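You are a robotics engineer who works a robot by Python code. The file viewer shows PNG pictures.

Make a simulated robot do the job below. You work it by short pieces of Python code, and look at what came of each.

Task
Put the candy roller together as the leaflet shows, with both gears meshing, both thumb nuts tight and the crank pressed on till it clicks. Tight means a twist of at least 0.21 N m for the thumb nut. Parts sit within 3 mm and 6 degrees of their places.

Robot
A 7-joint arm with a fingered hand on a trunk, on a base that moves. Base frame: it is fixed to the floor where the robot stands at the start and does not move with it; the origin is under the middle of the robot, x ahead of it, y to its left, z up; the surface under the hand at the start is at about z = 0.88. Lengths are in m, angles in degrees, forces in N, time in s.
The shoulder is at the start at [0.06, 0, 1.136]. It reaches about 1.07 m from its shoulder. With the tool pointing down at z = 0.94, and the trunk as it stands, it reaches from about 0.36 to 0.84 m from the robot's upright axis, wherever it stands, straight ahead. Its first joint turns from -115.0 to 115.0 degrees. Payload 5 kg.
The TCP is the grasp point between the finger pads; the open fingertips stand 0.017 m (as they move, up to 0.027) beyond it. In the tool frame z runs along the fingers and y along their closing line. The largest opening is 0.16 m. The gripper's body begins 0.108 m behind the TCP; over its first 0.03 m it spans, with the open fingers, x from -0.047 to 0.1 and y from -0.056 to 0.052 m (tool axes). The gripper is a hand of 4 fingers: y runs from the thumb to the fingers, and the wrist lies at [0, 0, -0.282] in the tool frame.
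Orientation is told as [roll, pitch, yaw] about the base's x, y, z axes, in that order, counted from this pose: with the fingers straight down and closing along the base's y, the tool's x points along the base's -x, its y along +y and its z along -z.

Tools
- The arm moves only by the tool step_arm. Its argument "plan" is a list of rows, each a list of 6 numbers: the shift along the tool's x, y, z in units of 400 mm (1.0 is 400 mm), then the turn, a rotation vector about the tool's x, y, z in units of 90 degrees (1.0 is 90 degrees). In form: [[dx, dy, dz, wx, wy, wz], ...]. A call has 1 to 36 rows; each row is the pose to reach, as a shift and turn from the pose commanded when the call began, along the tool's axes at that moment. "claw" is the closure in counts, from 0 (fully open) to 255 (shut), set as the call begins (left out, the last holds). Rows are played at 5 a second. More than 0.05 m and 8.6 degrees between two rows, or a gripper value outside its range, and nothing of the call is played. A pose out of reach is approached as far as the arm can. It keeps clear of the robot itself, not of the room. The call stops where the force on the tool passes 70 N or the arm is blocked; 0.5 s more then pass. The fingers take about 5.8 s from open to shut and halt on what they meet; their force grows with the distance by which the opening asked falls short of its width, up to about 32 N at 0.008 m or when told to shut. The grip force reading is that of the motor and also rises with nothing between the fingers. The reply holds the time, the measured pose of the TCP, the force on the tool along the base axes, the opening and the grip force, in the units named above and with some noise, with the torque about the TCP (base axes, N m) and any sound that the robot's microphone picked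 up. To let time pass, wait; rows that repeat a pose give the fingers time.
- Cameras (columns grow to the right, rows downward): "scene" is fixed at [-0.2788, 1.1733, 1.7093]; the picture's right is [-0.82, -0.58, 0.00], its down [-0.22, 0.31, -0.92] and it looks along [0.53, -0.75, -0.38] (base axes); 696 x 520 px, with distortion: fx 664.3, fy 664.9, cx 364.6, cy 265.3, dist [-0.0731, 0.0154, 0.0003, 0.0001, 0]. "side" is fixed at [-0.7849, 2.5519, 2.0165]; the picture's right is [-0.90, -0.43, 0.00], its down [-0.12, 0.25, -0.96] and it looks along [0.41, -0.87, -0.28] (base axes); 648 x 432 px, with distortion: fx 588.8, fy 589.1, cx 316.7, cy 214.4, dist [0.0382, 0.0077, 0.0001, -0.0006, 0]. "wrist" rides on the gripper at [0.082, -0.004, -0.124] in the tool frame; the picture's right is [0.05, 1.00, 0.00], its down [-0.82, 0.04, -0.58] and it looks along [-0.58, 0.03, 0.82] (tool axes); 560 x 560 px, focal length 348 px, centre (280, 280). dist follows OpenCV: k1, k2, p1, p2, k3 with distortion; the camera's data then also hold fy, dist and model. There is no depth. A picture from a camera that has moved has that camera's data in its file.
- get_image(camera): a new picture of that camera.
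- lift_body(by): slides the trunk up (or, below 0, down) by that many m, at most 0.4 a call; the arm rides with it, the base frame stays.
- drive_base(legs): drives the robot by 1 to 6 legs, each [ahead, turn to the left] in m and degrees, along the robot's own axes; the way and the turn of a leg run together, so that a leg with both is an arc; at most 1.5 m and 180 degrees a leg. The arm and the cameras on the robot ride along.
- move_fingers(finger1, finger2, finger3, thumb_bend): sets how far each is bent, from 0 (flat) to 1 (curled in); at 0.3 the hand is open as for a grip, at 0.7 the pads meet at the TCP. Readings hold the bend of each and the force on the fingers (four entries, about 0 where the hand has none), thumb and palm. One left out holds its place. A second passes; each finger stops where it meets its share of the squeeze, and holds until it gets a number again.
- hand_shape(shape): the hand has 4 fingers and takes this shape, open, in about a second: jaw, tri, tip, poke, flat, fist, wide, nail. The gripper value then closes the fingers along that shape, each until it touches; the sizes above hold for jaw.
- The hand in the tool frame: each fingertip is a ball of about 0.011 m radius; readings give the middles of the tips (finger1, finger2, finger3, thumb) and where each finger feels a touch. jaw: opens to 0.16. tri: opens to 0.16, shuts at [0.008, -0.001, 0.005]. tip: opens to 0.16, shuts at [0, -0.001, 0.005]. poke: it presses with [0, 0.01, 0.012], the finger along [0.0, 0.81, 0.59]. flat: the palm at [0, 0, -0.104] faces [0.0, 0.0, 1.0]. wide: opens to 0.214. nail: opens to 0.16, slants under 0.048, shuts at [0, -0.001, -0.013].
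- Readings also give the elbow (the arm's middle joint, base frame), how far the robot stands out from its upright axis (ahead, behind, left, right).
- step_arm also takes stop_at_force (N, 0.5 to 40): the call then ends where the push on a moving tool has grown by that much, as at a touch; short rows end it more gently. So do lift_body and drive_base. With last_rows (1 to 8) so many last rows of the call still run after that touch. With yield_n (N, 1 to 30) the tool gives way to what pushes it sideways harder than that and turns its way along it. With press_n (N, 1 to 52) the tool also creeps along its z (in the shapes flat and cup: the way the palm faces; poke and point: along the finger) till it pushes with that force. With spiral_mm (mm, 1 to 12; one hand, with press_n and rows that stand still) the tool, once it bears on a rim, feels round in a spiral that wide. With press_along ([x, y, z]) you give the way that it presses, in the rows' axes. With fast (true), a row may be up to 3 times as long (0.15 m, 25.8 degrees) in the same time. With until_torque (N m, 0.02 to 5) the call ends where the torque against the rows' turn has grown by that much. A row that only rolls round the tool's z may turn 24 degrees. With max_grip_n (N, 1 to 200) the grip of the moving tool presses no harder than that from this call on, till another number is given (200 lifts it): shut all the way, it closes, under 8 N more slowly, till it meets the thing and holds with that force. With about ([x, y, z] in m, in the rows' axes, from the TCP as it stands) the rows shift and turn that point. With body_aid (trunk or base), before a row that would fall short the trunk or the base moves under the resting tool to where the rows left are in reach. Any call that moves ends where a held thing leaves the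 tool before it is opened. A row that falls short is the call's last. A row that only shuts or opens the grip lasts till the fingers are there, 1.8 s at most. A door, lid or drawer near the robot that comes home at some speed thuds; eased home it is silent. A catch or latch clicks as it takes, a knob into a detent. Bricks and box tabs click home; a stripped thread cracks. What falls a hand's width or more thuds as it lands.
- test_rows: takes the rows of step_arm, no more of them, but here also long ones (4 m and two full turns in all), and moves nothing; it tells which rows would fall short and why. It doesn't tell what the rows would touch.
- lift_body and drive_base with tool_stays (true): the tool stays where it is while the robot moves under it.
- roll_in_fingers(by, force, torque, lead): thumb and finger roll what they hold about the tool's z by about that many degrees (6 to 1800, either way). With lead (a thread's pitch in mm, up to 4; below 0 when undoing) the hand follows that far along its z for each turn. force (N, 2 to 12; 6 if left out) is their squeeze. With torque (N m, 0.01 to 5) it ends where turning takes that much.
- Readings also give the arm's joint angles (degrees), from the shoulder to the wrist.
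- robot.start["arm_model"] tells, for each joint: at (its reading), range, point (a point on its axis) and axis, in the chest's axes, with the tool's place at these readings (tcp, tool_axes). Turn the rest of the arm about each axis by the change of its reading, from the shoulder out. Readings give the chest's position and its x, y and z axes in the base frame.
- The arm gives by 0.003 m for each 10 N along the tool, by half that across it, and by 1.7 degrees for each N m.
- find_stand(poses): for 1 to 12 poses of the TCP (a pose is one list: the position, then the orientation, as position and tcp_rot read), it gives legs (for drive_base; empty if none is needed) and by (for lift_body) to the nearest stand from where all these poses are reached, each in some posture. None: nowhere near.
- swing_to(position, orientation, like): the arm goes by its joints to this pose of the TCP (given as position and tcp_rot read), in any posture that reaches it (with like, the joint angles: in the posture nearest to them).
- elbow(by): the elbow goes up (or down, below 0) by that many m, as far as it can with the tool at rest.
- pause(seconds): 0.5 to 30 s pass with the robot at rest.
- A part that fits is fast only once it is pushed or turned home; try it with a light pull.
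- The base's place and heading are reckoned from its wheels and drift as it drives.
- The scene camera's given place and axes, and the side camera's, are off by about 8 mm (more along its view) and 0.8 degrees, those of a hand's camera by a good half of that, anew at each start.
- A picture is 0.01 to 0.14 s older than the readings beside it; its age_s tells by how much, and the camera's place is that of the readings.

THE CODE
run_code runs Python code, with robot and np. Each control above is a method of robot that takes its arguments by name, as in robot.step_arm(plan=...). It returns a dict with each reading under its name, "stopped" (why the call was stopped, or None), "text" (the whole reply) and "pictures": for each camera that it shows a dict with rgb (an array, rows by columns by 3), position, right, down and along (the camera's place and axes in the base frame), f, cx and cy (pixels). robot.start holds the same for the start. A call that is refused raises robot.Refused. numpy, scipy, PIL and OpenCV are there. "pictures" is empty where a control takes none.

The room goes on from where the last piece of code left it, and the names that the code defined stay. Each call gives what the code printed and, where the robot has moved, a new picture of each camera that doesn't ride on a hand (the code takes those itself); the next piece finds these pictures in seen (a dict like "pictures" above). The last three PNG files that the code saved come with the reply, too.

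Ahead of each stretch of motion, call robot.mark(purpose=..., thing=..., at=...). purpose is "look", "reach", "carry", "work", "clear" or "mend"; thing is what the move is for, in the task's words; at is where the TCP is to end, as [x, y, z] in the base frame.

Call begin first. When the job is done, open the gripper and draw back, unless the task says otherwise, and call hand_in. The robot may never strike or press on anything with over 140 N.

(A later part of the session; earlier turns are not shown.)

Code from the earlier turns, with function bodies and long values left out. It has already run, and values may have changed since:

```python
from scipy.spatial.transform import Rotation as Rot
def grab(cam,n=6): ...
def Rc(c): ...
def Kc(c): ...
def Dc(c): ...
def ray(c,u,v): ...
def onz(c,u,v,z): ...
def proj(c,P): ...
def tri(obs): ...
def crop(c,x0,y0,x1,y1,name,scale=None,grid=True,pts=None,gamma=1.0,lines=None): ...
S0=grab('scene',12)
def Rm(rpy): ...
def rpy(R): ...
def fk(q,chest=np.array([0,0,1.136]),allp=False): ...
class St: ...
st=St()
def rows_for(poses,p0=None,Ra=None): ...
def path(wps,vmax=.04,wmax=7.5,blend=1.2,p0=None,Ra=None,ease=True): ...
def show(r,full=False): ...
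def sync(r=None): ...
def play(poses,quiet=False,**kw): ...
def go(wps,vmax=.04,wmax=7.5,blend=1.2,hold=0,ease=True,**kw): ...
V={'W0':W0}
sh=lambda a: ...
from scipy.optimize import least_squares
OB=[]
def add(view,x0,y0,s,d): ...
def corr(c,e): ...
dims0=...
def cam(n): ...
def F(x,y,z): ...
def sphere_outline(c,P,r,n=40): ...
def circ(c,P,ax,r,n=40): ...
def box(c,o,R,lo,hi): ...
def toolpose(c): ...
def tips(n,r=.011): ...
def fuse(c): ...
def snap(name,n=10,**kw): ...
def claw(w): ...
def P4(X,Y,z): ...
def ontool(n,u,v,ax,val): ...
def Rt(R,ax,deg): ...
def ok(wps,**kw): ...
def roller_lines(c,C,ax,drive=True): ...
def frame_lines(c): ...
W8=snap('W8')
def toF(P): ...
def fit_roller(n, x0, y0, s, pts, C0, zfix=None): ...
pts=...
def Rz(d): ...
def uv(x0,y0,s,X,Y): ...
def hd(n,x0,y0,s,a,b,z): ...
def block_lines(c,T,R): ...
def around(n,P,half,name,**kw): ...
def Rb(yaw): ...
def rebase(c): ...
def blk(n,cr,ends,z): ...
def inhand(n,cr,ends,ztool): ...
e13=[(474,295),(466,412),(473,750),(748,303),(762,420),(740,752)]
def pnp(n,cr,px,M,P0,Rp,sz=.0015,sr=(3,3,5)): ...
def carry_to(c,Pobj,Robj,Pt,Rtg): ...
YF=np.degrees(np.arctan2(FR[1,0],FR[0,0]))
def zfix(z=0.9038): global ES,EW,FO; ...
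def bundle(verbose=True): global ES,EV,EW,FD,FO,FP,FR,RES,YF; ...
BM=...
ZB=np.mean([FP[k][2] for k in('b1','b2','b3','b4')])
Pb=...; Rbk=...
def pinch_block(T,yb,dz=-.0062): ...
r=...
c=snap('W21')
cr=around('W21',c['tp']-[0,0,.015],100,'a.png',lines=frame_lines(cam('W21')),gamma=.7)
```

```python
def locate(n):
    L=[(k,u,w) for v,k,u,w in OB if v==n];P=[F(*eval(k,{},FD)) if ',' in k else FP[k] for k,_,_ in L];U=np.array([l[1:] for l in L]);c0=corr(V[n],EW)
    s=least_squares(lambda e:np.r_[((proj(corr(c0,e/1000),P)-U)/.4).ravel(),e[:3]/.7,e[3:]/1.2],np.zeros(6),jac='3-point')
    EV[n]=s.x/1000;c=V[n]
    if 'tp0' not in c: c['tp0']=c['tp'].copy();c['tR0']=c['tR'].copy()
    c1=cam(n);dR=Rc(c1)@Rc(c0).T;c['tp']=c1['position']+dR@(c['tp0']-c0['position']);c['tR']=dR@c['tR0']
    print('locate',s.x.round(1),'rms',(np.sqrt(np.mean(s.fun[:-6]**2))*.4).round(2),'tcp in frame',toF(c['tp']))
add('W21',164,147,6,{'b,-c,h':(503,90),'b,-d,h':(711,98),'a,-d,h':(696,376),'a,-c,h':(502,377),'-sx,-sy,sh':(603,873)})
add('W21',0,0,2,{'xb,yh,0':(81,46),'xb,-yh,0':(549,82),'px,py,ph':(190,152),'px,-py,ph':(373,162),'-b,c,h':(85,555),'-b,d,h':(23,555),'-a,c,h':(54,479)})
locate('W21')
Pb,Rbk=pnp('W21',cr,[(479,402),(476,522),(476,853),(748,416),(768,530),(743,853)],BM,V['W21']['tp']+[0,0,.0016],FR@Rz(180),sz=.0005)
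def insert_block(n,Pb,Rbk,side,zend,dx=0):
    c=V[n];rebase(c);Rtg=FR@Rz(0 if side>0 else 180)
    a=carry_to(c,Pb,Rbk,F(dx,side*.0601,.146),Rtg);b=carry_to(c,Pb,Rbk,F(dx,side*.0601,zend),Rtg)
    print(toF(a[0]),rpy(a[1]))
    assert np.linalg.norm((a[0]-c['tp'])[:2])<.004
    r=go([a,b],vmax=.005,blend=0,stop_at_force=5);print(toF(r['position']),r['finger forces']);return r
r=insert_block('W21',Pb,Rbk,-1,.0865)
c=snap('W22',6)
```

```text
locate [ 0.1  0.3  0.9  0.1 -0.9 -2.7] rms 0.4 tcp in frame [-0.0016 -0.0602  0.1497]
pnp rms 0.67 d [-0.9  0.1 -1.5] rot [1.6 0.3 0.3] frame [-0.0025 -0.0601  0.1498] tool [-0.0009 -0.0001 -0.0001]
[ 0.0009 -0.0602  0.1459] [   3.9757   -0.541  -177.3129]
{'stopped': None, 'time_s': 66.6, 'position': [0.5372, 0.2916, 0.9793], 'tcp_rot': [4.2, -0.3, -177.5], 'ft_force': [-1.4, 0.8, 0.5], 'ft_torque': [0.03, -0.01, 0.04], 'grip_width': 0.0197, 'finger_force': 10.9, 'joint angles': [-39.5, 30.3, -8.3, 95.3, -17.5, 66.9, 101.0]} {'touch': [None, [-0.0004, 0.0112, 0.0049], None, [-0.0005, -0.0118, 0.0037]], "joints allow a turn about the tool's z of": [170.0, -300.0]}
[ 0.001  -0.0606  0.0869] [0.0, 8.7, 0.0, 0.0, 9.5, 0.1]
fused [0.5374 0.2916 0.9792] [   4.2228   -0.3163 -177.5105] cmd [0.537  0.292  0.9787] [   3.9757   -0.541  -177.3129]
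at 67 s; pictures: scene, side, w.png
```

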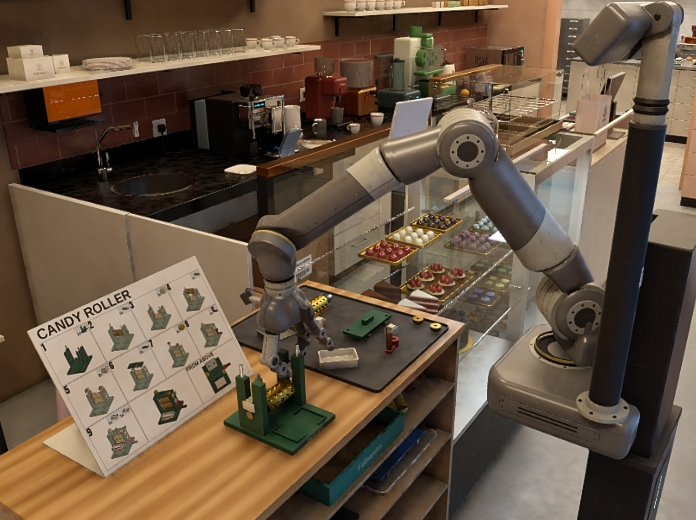

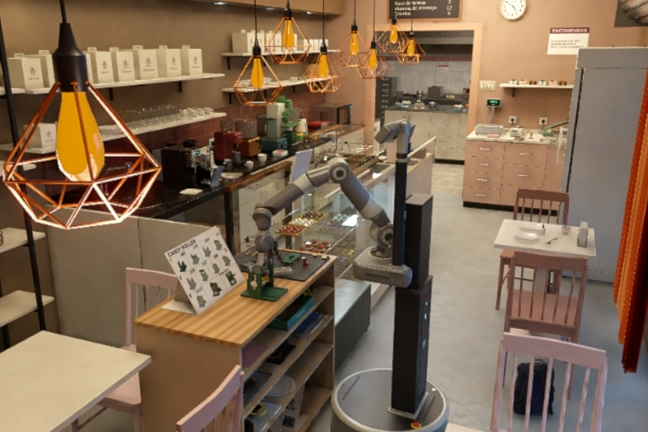

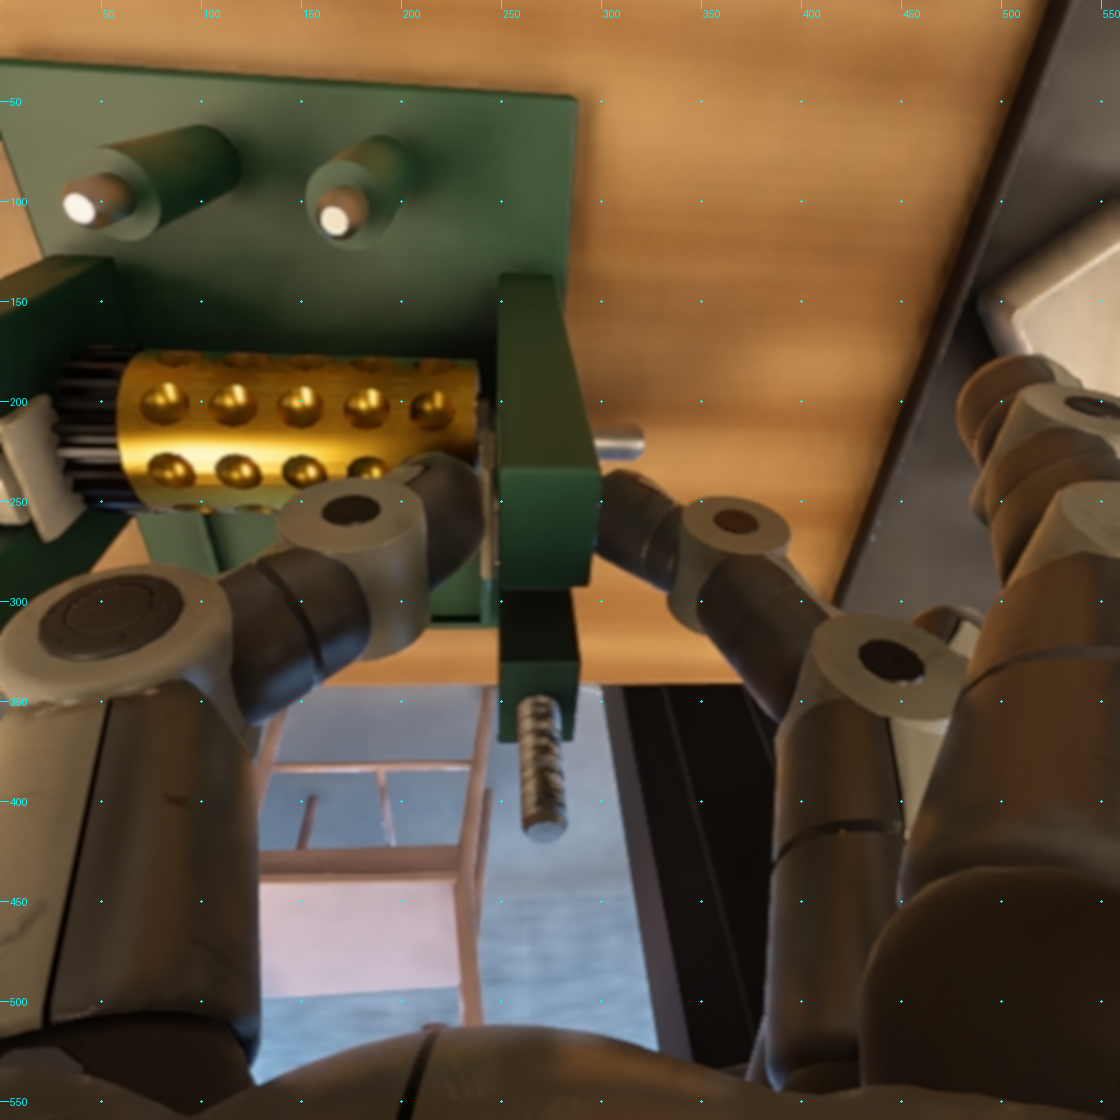

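```python
robot.mark(purpose='clear',thing='bearing block',at=list(F(0,-.06,.19)))
r=play([(st.p-[0,0,.002],st.R)]*3,claw=claw(.031))
r=go([(st.p+[0,0,.10],st.R)],vmax=.03)
c=snap('W23',6);cr=around('W23',F(0,0,.07),120,'b.png',lines=block_lines(cam('W23'),F(0,.0601,.0735),FR)+block_lines(cam('W23'),F(0,-.0601,.0735),FR),gamma=.6)
C2=FP['r2face']+FR@np.array([0,-.047,0]);C2[2]=.904;print(C2)
robot.mark(purpose='reach',thing='upper roller',at=list(C2))
st.r=robot.hand_shape(shape='jaw')
wp=[((.62,.13,1.08),[0,0,-140]),((C2[0],C2[1]-.01,1.02),[0,0,YF-90]),((C2[0],C2[1]-.01,.965),[0,0,YF-90])]
if ok(wp):
    r=go(wp,vmax=.028,wmax=6,blend=2.5,claw=claw(.052))
    c=snap('W24',12);crop(c,100,0,460,400,'w.png',lines=roller_lines(cam('W24'),C2,-FR[:,1],False))
    cr=around('W24',C2+FR@np.array([0,-.04,.01]),50,'a.png',gamma=.5)
```

```text
{'stopped': None, 'time_s': 67.7, 'position': [0.5386, 0.29, 0.9754], 'tcp_rot': [4.2, -0.3, -177.5], 'ft_force': [-0.2, -0.1, 0.6], 'ft_torque': [-0.02, 0.0, 0.02], 'grip_width': 0.0294, 'finger_force': 0.1, 'joint angles': [-39.5, 30.5, -8.3, 95.4, -17.3, 66.5, 101.1]} {'mean force': [-0.61, -0.24, 0.28], "joints allow a turn about the tool's z of": [170.0, -300.0]}
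{'stopped': None, 'time_s': 69.2, 'position': [0.5378, 0.2919, 1.0773], 'tcp_rot': [4.2, -0.3, -177.5], 'ft_force': [-0.4, 0.1, 0.3], 'ft_torque': [0.01, -0.02, 0.01], 'grip_width': 0.0301, 'finger_force': 0.1, 'joint angles': [-40.2, 24.3, -9.3, 89.1, -23.2, 81.8, 95.6]} {"joints allow a turn about the tool's z of": [170.0, -290.0]}
fused [0.5379 0.2921 1.078 ] [   4.2538   -0.2039 -177.4498] cmd [0.537  0.292  1.0767] [   3.9757   -0.541  -177.3129]
b.png crop 51 52 5
[ 0.7683 -0.0702  0.904 ]
every row is in reach
{'stopped': None, 'time_s': 74.6, 'position': [0.7661, -0.0813, 0.9678], 'tcp_rot': [0.1, 0.0, -88.0], 'ft_force': [-0.9, 0.1, 0.2], 'ft_torque': [0.01, 0.01, 0.0], 'grip_width': 0.0525, 'finger_force': 0.2, 'joint angles': [8.0, 51.9, 2.8, 58.2, -26.1, 82.7, -31.2]} {"joints allow a turn about the tool's z of": [270.0, -150.0]}
fused [ 0.7668 -0.0821  0.9681] [  0.1142  -0.0246 -88.0032] cmd [ 0.7683 -0.0802  0.965 ] [  0.       0.     -87.5216]
a.png crop 221 205 12
at 75 s; pictures: scene, side, b.png, w.png, a.png
```

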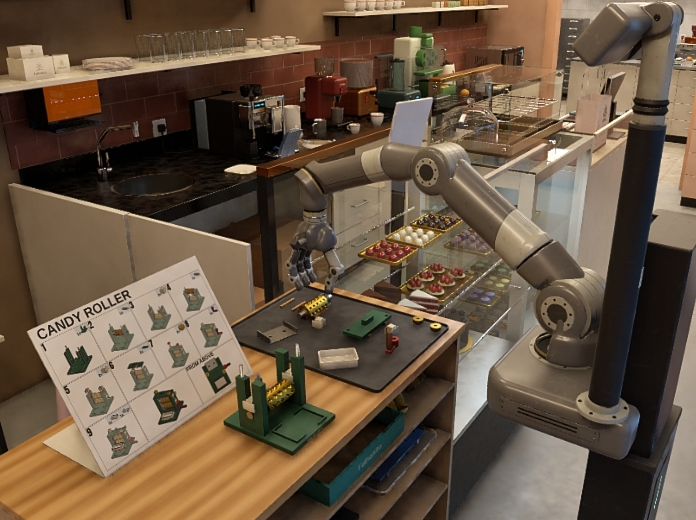

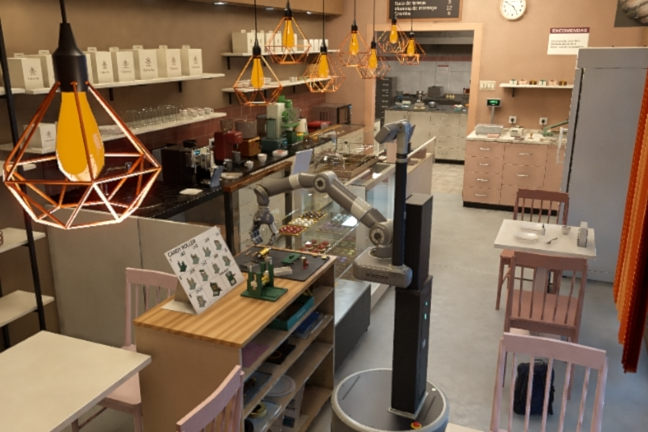

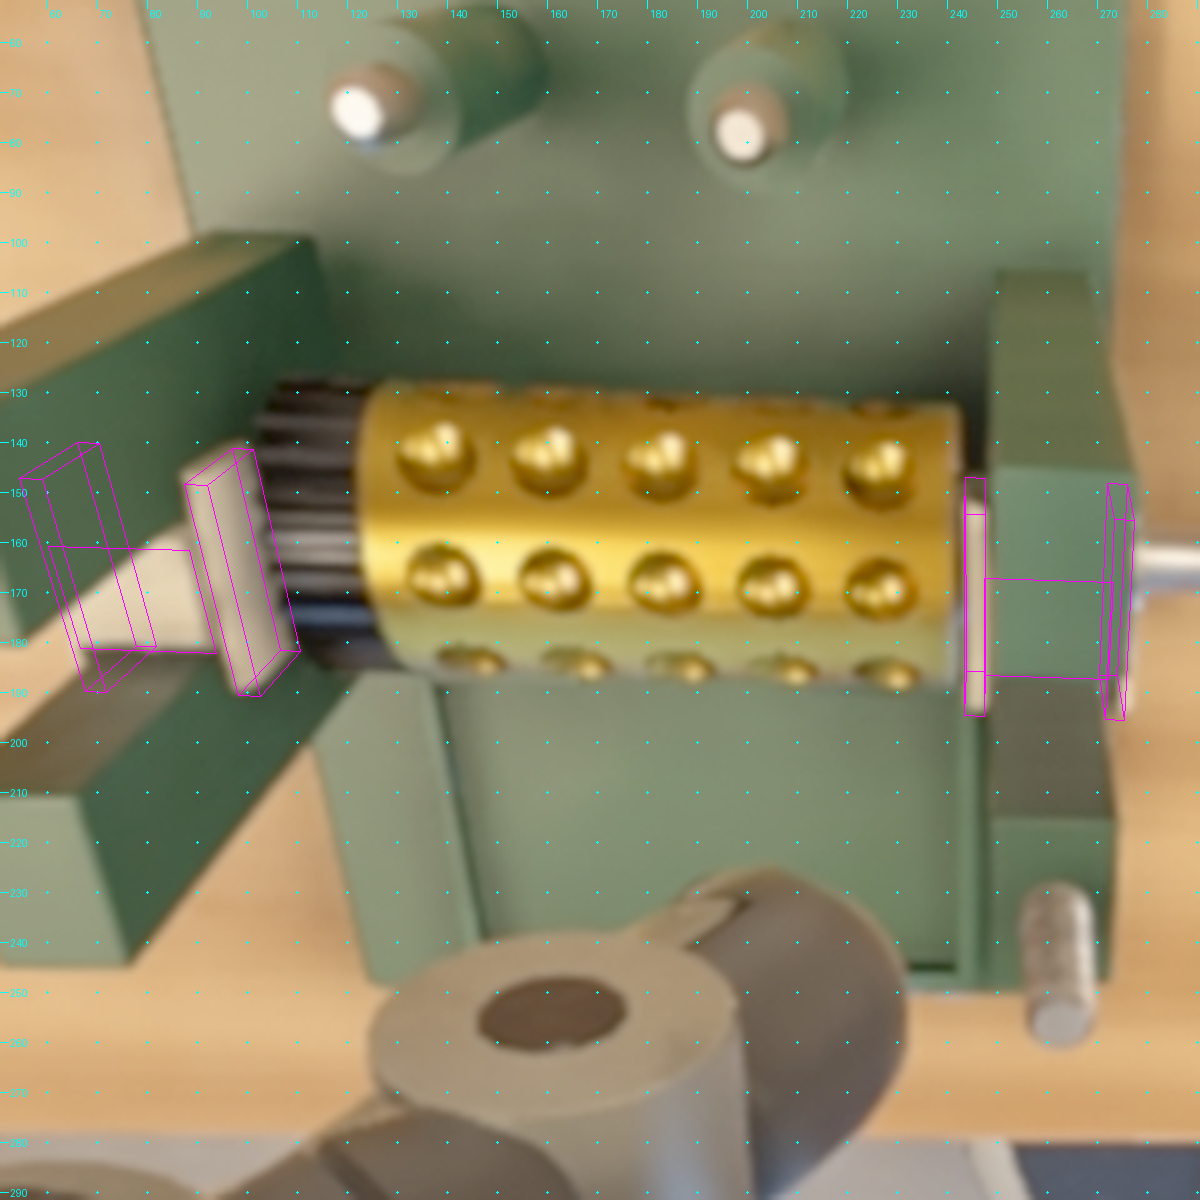

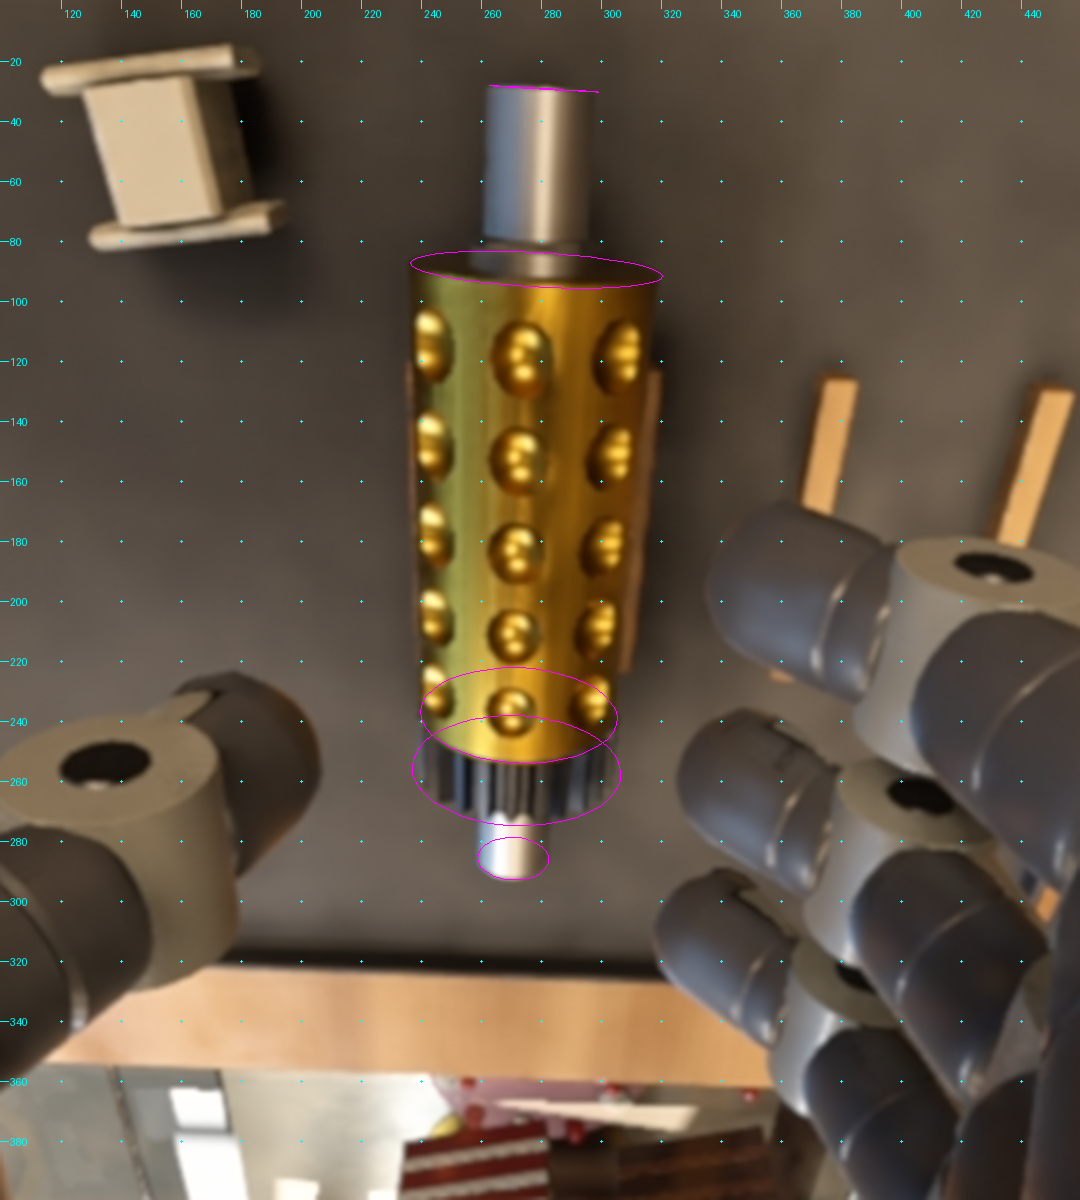

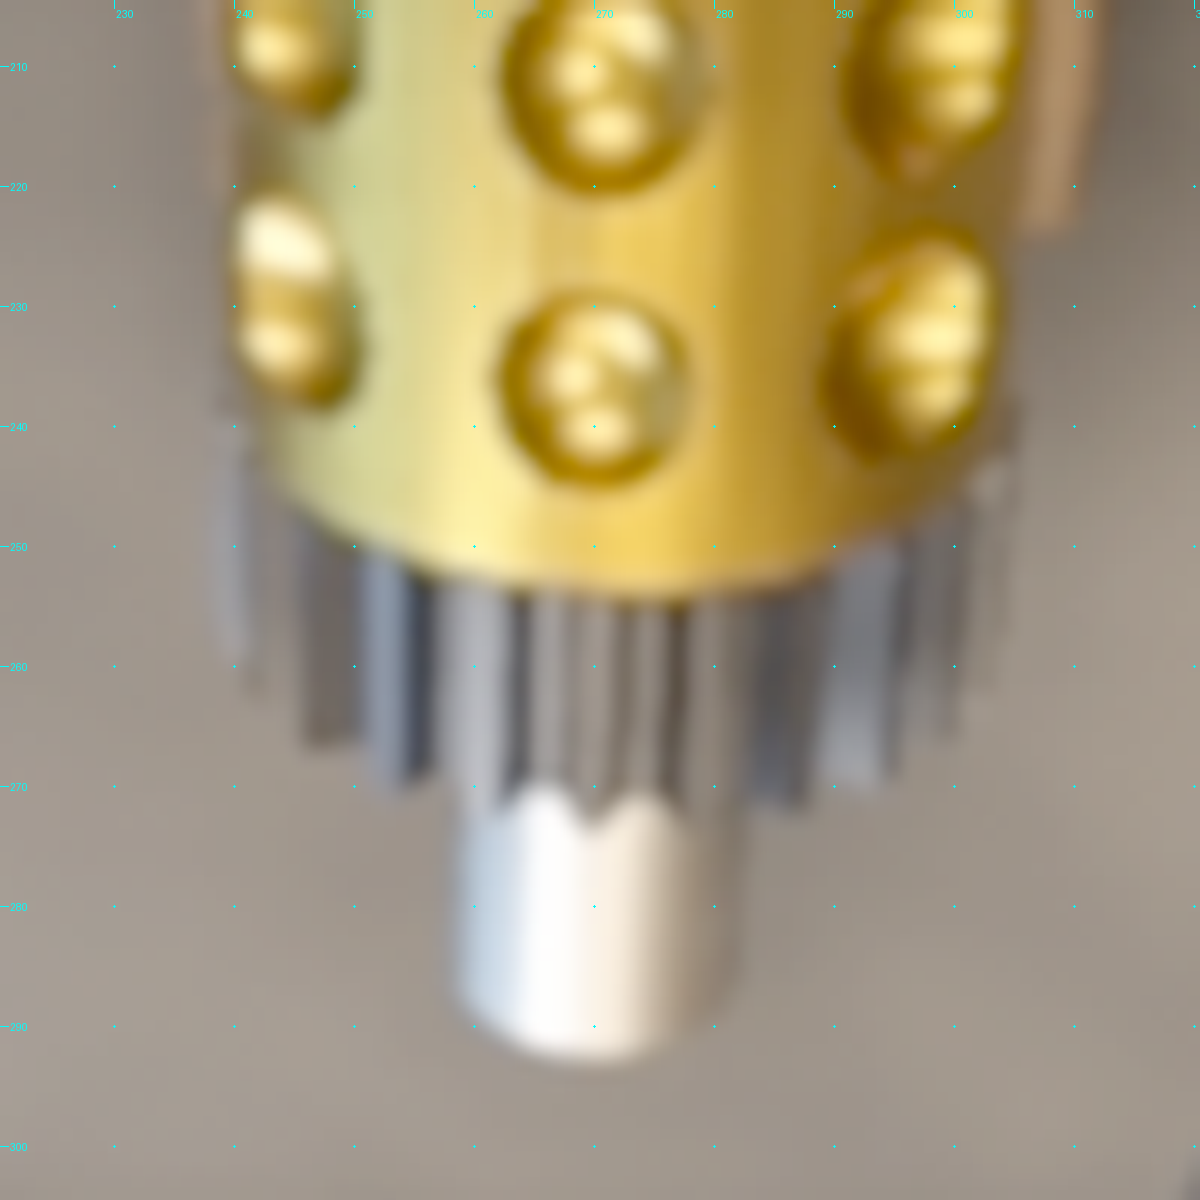

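```python
C8,ax8=fit_roller('W8',100,0,4,pts,W8['tp']-[0,0,.003])
def onplane(n,u,v,P,nn):
    o,d=ray(cam(n),u,v);return o+d*((P-o)@nn)/(d@nn)
crop(W8,210,310,320,390,'a.png',scale=11,gamma=.6)
for s_ in(.046,.047,.048):
    q=[FR.T@(onplane('W8',*uv(100,0,4,X,Y),C8+ax8*s_,ax8)-C8) for X,Y in[(511,1420),(536,1446),(571,1468),(613,1481),(657,1486),(700,1481),(742,1468),(776,1447),(800,1421)]]
    print(s_,[(round(np.degrees(np.arctan2(a[0],a[2])),1),round(np.hypot(a[0],a[2])*1000,1)) for a in np.array(q).tolist()])
def oncyl(n,u,v,C,r_):
    o,d=ray(cam(n),u,v);o=FR.T@(o-C);d=FR.T@d;a=d[0]**2+d[2]**2;b=o[0]*d[0]+o[2]*d[2];c_=o[0]**2+o[2]**2-r_**2
    t=(-b-np.sqrt(b*b-a*c_))/a;p=o+t*d;return round(float(np.degrees(np.arctan2(p[0],p[2]))),1),round(float(p[1]*1000),1)
add('W23',51,52,5,{'px,py,ph':(356,112),'px,-py,ph':(740,135),'-a,c,h':(78,795),'-b,c,h':(132,966),'b,-c,h':(992,465),'b,-d,h':(1137,472),'-a,-c,h':(990,817),'-a,-d,h':(1118,818),'-sx,-sy,sh':(1060,1024),'b,c,0':(314,236)})
locate('W23')
CL,axL=fit_roller('W23',51,52,5,[(450,381,'e',0,.0197),(900,402,'e',0,.0197),(550,679,'e',0,.0197),(850,688,'e',0,.0197),(957,500,'c',-.047,.0197),(357,480,'c',.033,.0197)],F(0,0,.041))
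print([oncyl('W23',*uv(51,52,5,X,Y),CL,.0193) for X,Y in[(443,577),(663,584),(881,589),(435,458),(659,465),(880,474)]])
CU,axU=fit_roller('W24',100,0,3,[(409,263,'c',.047,.0197),(659,277,'c',.047,.0197),(487,150,'e',0,.0075),(593,150,'e',0,.0075),(478,845,'e',0,.0075),(548,845,'e',0,.0075),(540,88,'c',.0702,.0075),(511,881,'c',-.0702,.0075)],C2)
print(CU,[oncyl('W24',*uv(100,0,3,X,Y),CU,.0193) for X,Y in[(521,360),(516,554),(511,712),(430,535),(605,550)]])
crop(V['W22'],20,165,100,265,'b.png',scale=12,gamma=.45)
```

```text
res [ 0.9  0.5 -0.2  1.2  1.8  0.1 -0.  -0.4  0.7  0.   1.1 -1.4 -0.2 -0.2  0.2 -0.2] 
frame [-0.0003  0.0006  0.1544] [-0.0042  1.      0.0019] tool [-0.0006  0.0001  0.0033]
0.046 [(np.float64(55.3), np.float64(20.5)), (np.float64(40.7), np.float64(20.5)), (np.float64(25.6), np.float64(20.7)), (np.float64(11.0), np.float64(20.7)), (np.float64(-3.2), np.float64(20.8)), (np.float64(-17.2), np.float64(20.8)), (np.float64(-32.0), np.float64(20.8)), (np.float64(-46.8), np.float64(20.8)), (np.float64(-61.3), np.float64(20.8))]
0.047 [(np.float64(57.6), np.float64(20.1)), (np.float64(42.6), np.float64(20.0)), (np.float64(26.9), np.float64(20.0)), (np.float64(11.6), np.float64(19.9)), (np.float64(-3.3), np.float64(20.0)), (np.float64(-18.0), np.float64(20.0)), (np.float64(-33.5), np.float64(20.2)), (np.float64(-48.8), np.float64(20.3)), (np.float64(-63.7), np.float64(20.5))]
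0.048 [(np.float64(60.0), np.float64(19.8)), (np.float64(44.6), np.float64(19.4)), (np.float64(28.3), np.float64(19.3)), (np.float64(12.2), np.float64(19.1)), (np.float64(-3.5), np.float64(19.2)), (np.float64(-18.9), np.float64(19.2)), (np.float64(-35.0), np.float64(19.5)), (np.float64(-50.9), np.float64(19.8)), (np.float64(-66.2), np.float64(20.2))]
locate [-0.   0.8  0.3 -0.8 -0.1  0. ] rms 0.33 tcp in frame [ 0.0008 -0.0601  0.1858]
res [ 1.5  1.5  1.6  1.5  0.3  0.2  0.1 -0.   2. ] 
frame [0.0004 0.     0.045 ] [ 0.0028  1.     -0.0001] tool [ 0.0003 -0.0704  0.136 ]
[(-0.3, 22.8), (-0.2, -6.8), (0.8, -36.8), (46.7, 22.9), (47.6, -6.8), (47.5, -36.8)]
res [-0.3  0.1  0.9  1.1  0.5  0.6 -0.1  0.1 -0.   0.1  0.6] 
frame [ 0.2161 -0.432   0.0128] [-0.0008  1.      0.0008] tool [0.012  0.0015 0.063 ]
[ 0.7681 -0.0701  0.9052] [(-4.7, 37.1), (-3.9, 7.5), (-3.7, -22.1), (-57.8, 6.8), (45.5, 6.8)]
at 75 s; pictures: a.png, b.png
```

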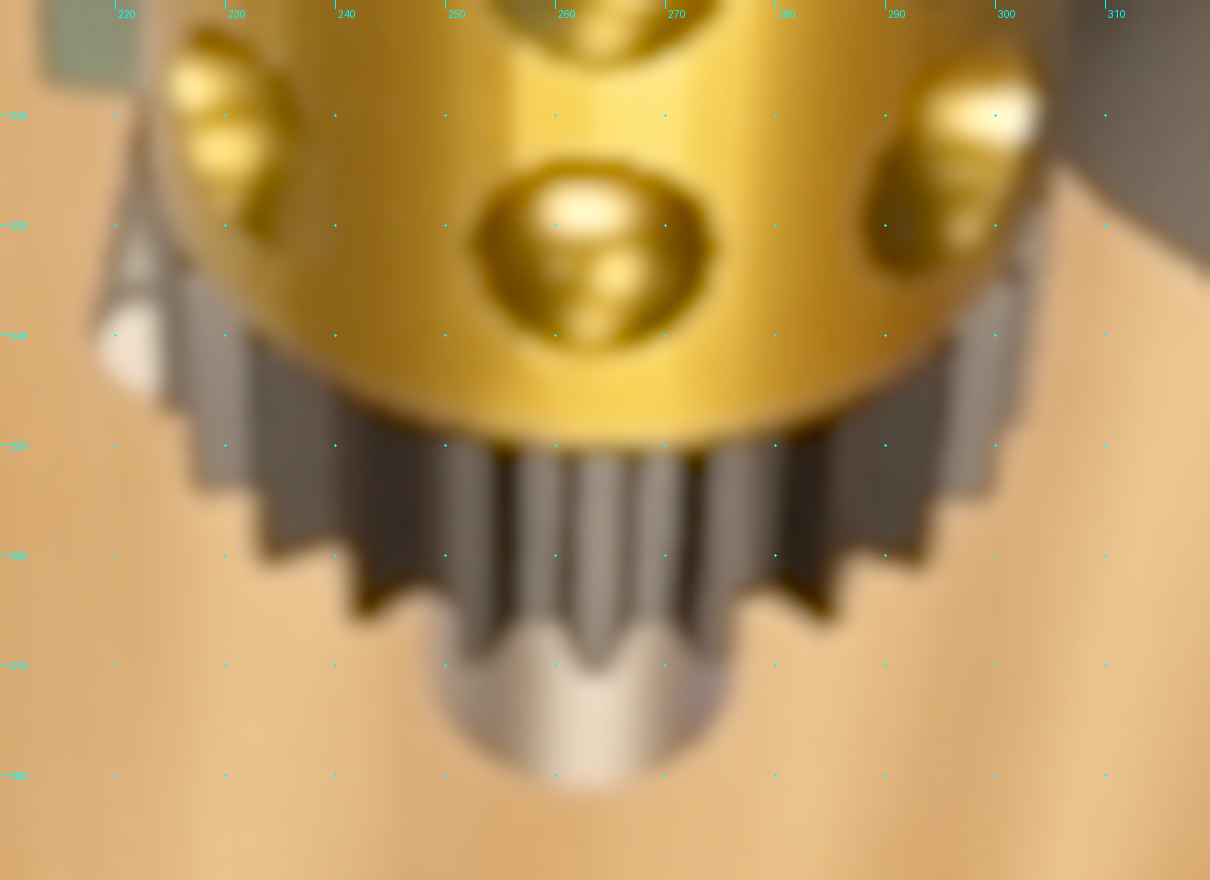

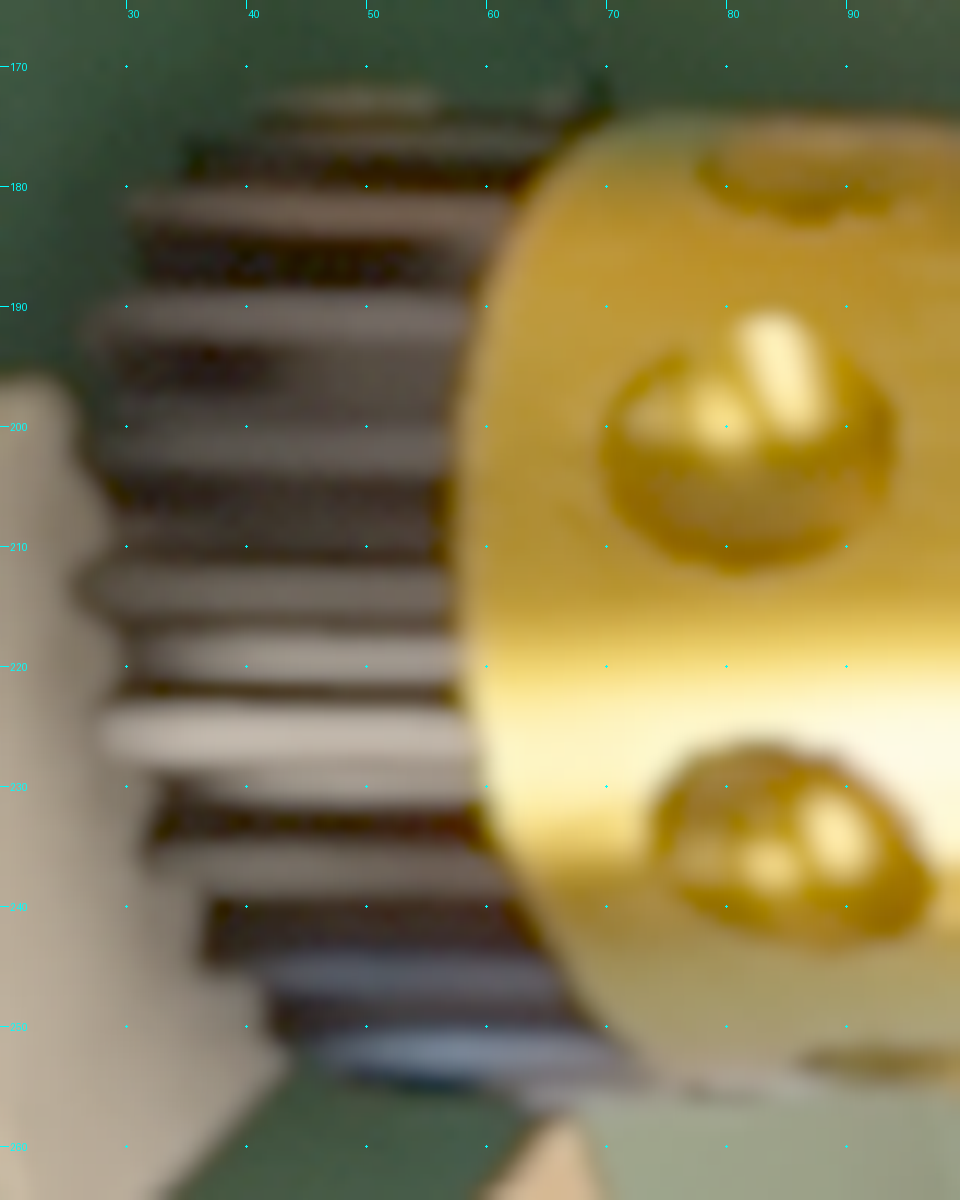

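```python
rebase(V['W24'])
Rg=Rm([0,0,YF-90]);pg=np.array([.7681,-.0703,.9036])-Rg@np.array([0,-.0003,.003])
robot.mark(purpose='reach',thing='upper roller',at=list(pg))
r=go([(pg+[0,0,.03],Rg),(pg,Rg)],vmax=.014,blend=1.5);print(r['finger forces'])
if max(r['finger forces'])<2:
    r=play([(st.p,st.R)],claw=255,max_grip_n=24); print(r['finger forces'],r['fingertips'])
    if .034<r['grip_width']<.041 and min(r['finger forces'][:3])>3:
        Rf=Rt(Rm([0,0,YF+90]),'x',-6.5);print(FR.T@Rf[:,2])
        wp=[(pg+[0,0,.06],Rg),((.72,-.02,1.04),[0,0,-60]),((.58,.17,1.09),[0,0,45]),(F(0,-.005,.195),Rf),(F(0,0,.155),Rf)]
        robot.mark(purpose='carry',thing='upper roller',at=list(F(0,0,.084)))
        if ok(wp,blend=1.6):
            r=go(wp,blend=1.6,hold=1); print(r['finger forces'],r['fingertips'])
c=snap('W25');crop(c,100,0,460,400,'w.png',scale=4,lines=frame_lines(cam('W25')),gamma=.7)
```

```text
{'stopped': None, 'time_s': 76.4, 'position': [0.7692, -0.071, 0.9066], 'tcp_rot': [0.1, 0.0, -87.5], 'ft_force': [0.0, 0.3, 0.4], 'ft_torque': [0.01, 0.02, 0.03], 'grip_width': 0.0525, 'finger_force': 0.0, 'joint angles': [7.3, 55.7, 3.2, 60.5, -24.1, 75.2, -27.7]} {"joints allow a turn about the tool's z of": [270.0, -160.0]}
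[0.1, 0.0, 0.0, 0.0, 0.0, 0.0]
{'stopped': None, 'time_s': 78.0, 'position': [0.7694, -0.0711, 0.9065], 'tcp_rot': [0.1, 0.1, -87.6], 'ft_force': [0.6, -0.1, 0.4], 'ft_torque': [0.02, -0.05, -0.02], 'grip_width': 0.0355, 'finger_force': 24.0, 'joint angles': [7.4, 55.6, 3.3, 60.6, -24.0, 75.1, -27.7]} {'mean force': [0.34, -0.07, 0.05], 'touch': [[0.0299, 0.0201, 0.0076], [-0.0007, 0.0197, 0.0055], [-0.0294, 0.0199, 0.0067], [-0.0004, -0.02, 0.0025]], "joints allow a turn about the tool's z of": [270.0, -160.0]}
[7.9, 6.9, 7.0, 0.1, 20.6, 0.1] [[0.0301, 0.0284, 0.0063], [-0.0006, 0.0283, 0.0058], [-0.0295, 0.0277, 0.0063], [0.0003, -0.0286, 0.003]]
[-0.1132 -0.     -0.9936]
every row is in reach
{'stopped': None, 'time_s': 85.0, 'position': [0.5333, 0.3525, 1.0454], 'tcp_rot': [6.5, 0.2, 92.4], 'ft_force': [0.1, 0.9, -10.2], 'ft_torque': [0.01, 0.0, 0.0], 'grip_width': 0.0353, 'finger_force': 23.8, 'joint angles': [-8.4, 38.0, 41.0, 81.3, -46.4, 88.6, -157.9]} {'touch': [[0.0304, 0.0196, 0.0067], [0.0, 0.0188, 0.0045], [-0.0298, 0.0182, 0.0045], [0.0, -0.0196, 0.0033]], "joints allow a turn about the tool's z of": [360.0, -20.0]}
[6.7, 6.3, 6.8, 0.0, 20.6, 0.1] [[0.0299, 0.0273, 0.006], [-0.0001, 0.0266, 0.0059], [-0.0295, 0.0277, 0.0063], [-0.0007, -0.0298, 0.0044]]
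fused [0.5329 0.3538 1.0459] [ 6.4896  0.1133 92.3812] cmd [0.5335 0.3521 1.0474] [ 6.5     0.     92.4784]
at 85 s; pictures: scene, side, w.png
```

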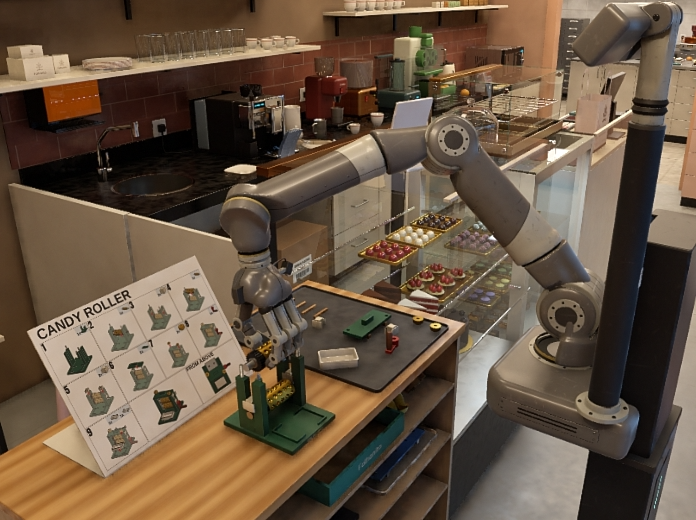

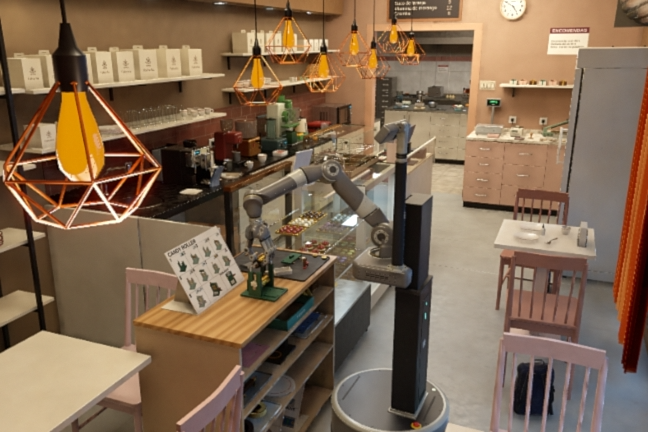

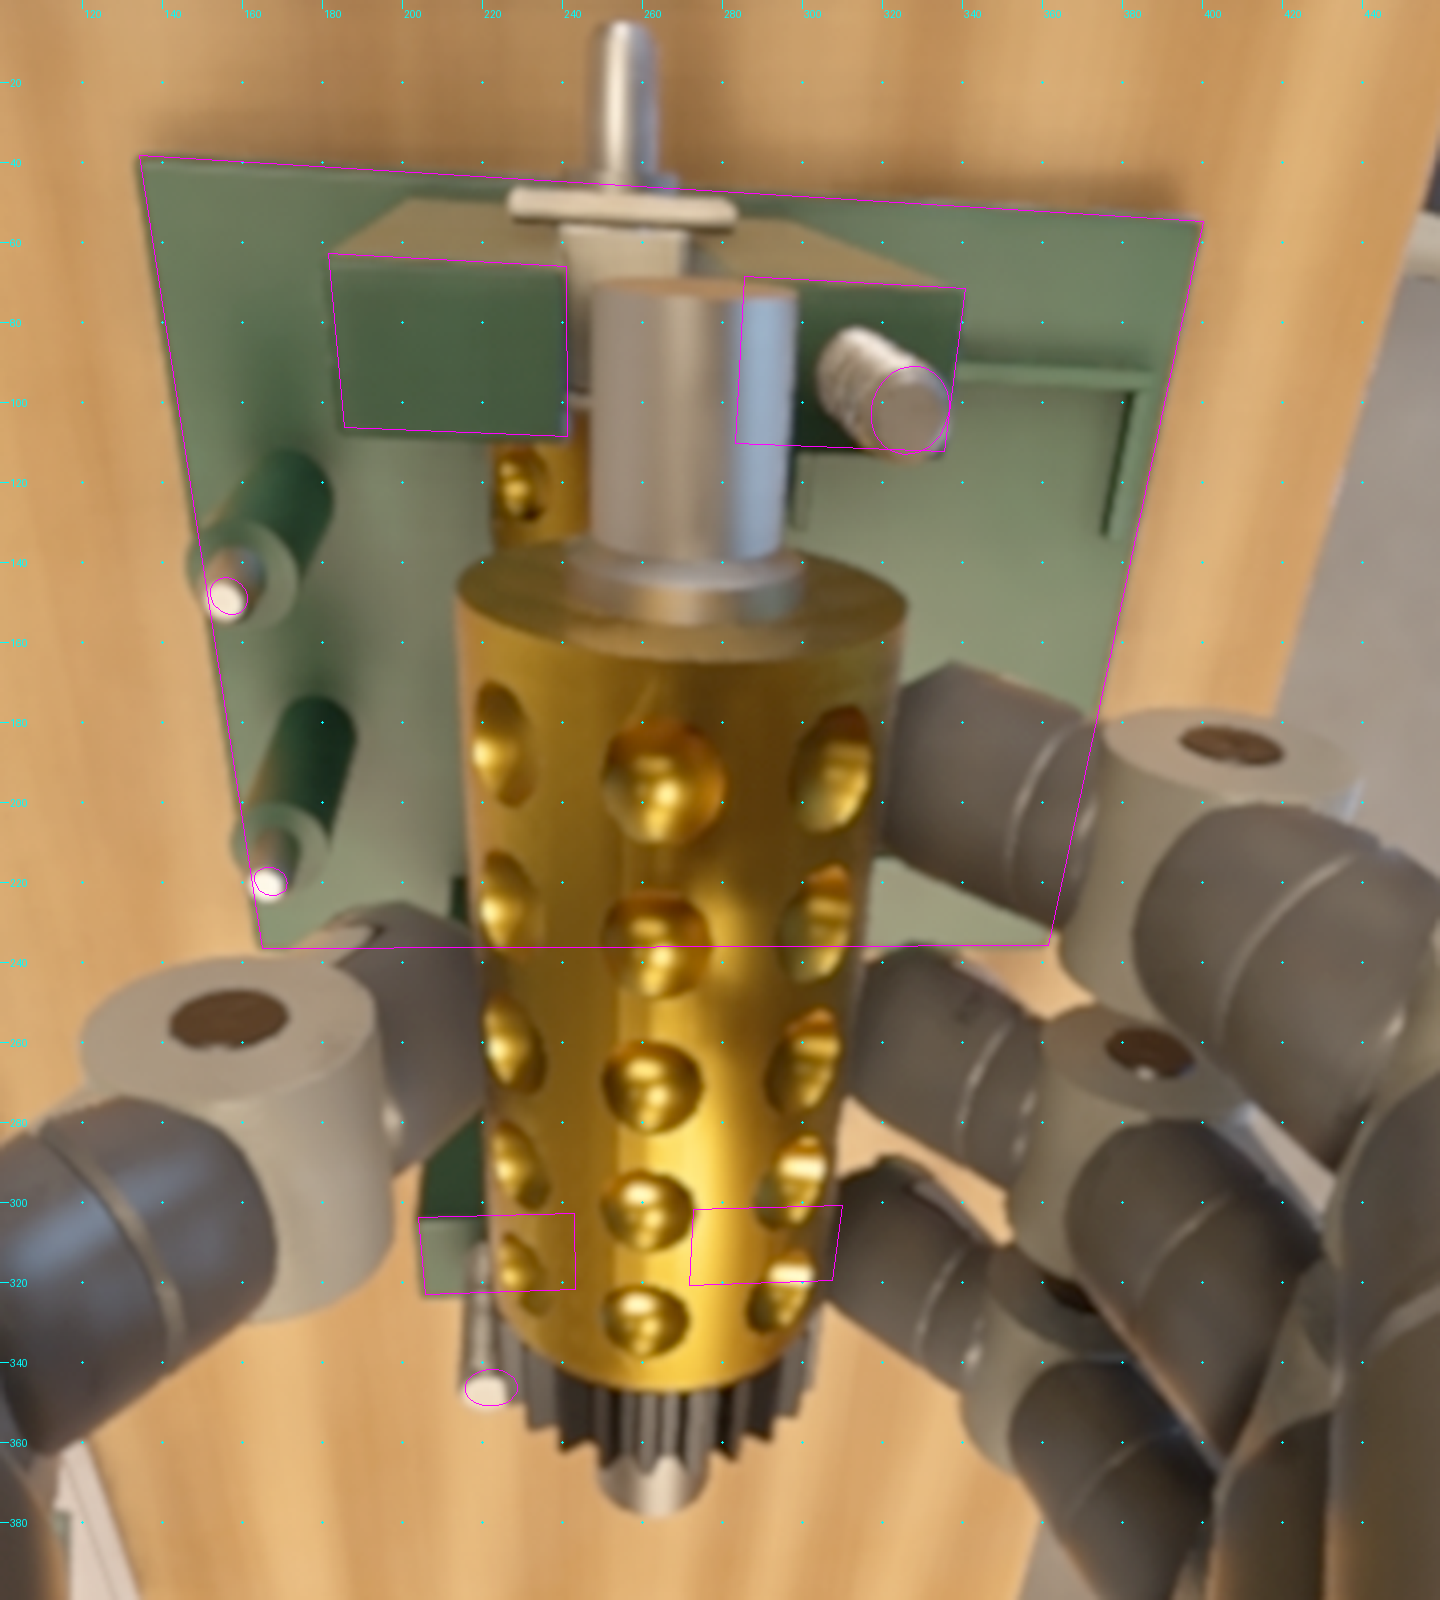

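```python
add('W25',100,0,4,{'xb,-yh,0':(137,161),'xf,-yh,0':(1202,224),'b,-d,h':(323,259),'b,-c,h':(340,434),'a,-d,h':(566,272),'a,-c,h':(567,443),'-b,-d,h':(965,293),'-b,-c,h':(944,459),'b,-d,0':(406,199),'-b,-d,0':(786,219),'-sx,-sy,sh':(908,416),'px,-py,ph':(225,600),'px,py,ph':(267,884),'b,c,h':(415,1219),'b,d,h':(422,1298),'sx,sy,sh':(487,1392)})
locate('W25')
pts2=[(456,584,'c',-.047,.02),(908,610,'c',-.047,.02),(690,662,'c',-.047,.02),(591,420,'e',0,.0075),(793,420,'e',0,.0075),(695,297,'c',-.070,.0075),(653,1517,'c',.070,.0075),(598,1478,'e',0,.0075),(709,1478,'e',0,.0075),(660,1393,'c',.033,.02),(482,1170,'e',0,.02),(867,900,'e',0,.02),(468,850,'e',0,.02)]
CU,axU=fit_roller('W25',100,0,4,pts2,V['W25']['tp']-[0,0,.003])
print([oncyl('W25',*uv(100,0,4,X,Y),CU,.0193) for X,Y in[(663,782),(652,1087),(645,1321)]])
print('lower before',[oncyl('W8',*uv(100,0,4,X,Y),C8,.0193) for X,Y in[(678,803),(665,1102),(655,1333),(516,768)]])
print('lower now',oncyl('W25',*uv(100,0,4,520,484),F(toF(onz(cam('W25'),*uv(100,0,4,624,120),FO[2]+.041))[0],0,.041),.0193),toF(onz(cam('W25'),*uv(100,0,4,624,120),FO[2]+.041)),toF(onz(cam('W25'),*uv(100,0,4,628,21),FO[2]+.041)))
CL=F(-.001,0,.041);print([oncyl('W23',*uv(51,52,5,X,Y),CL,.0193) for X,Y in[(443,577),(663,584),(881,589),(435,458),(659,465),(880,474)]])
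```

```text
locate [ 0.  -0.7  0.1 -0.8  1.8  0.3] rms 0.47 tcp in frame [-0.0009  0.0012  0.1531]
res [-0.5 -0.5  1.1  1.5  2.8  1.6  0.5 -0.3  0.9 -0.1  1.4 -1.   0.3 -0.1  0.6 -0.3] 
frame [-0.001   0.0012  0.1494] [-0.0017  1.      0.0065] tool [ 0.     -0.0004  0.0036]
[(9.1, -37.5), (9.4, -7.3), (9.4, 23.0)]
lower before [(-0.7, -37.0), (-0.6, -7.1), (-0.5, 23.0), (45.1, -36.9)]
lower now (52.9, -35.6) [-0.0011 -0.0802  0.041 ] [-0.0014 -0.0909  0.041 ]
[(-0.1, 24.1), (0.0, -6.1), (1.0, -36.6), (47.8, 24.2), (48.7, -6.0), (48.6, -36.5)]
at 85 s; pictures: none, as the robot has not moved
```

```python
rebase(V['W25'])
Rn=FR@Rot.from_euler('x',-.2,degrees=True).as_matrix()@FR.T@st.R; p1=st.p+FR@np.array([.0010,-.0011,0])
robot.mark(purpose='carry',thing='upper roller',at=list(p1-[0,0,.068]))
r=go([(p1-[0,0,.008],Rn),(p1-[0,0,.073],Rn)],vmax=.005,blend=0,stop_at_force=8)
print(r['finger forces'],toF(r['position']))
c=snap('W26');crop(c,0,0,560,450,'w.png',scale=2,lines=frame_lines(cam('W26')),gamma=.7)
```

```text
{'stopped': "stopped in row 17: the force on the tool changed by as much as was asked; the commanded pose now lies on the row's line, as far along as the tool got", 'time_s': 89.0, 'position': [0.5331, 0.3524, 0.9769], 'tcp_rot': [6.5, 0.1, 92.4], 'ft_force': [-0.5, 2.6, -6.9], 'ft_torque': [0.01, 0.01, -0.03], 'grip_width': 0.0354, 'finger_force': 23.6, 'joint angles': [-7.6, 42.8, 41.3, 85.3, -47.2, 79.7, -152.3]} {'touch': [[0.0296, 0.0192, 0.0054], [0.0003, 0.0186, 0.0054], [-0.0293, 0.0186, 0.0054], [-0.0005, -0.0196, 0.0031]], "joints allow a turn about the tool's z of": [360.0, -20.0], 'stopped in row 17': "the force on the tool changed by as much as was asked; the commanded pose now lies on the row's line, as far along as the tool got"}
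[7.2, 6.7, 7.2, 0.0, 21.4, 0.1] [-0.0004  0.0003  0.0845]
fused [0.5334 0.3525 0.9777] [ 6.5142  0.0578 92.3971] cmd [0.5331 0.3524 0.9769] [ 6.5  0.1 92.4]
at 89 s; pictures: scene, side, w.png
```

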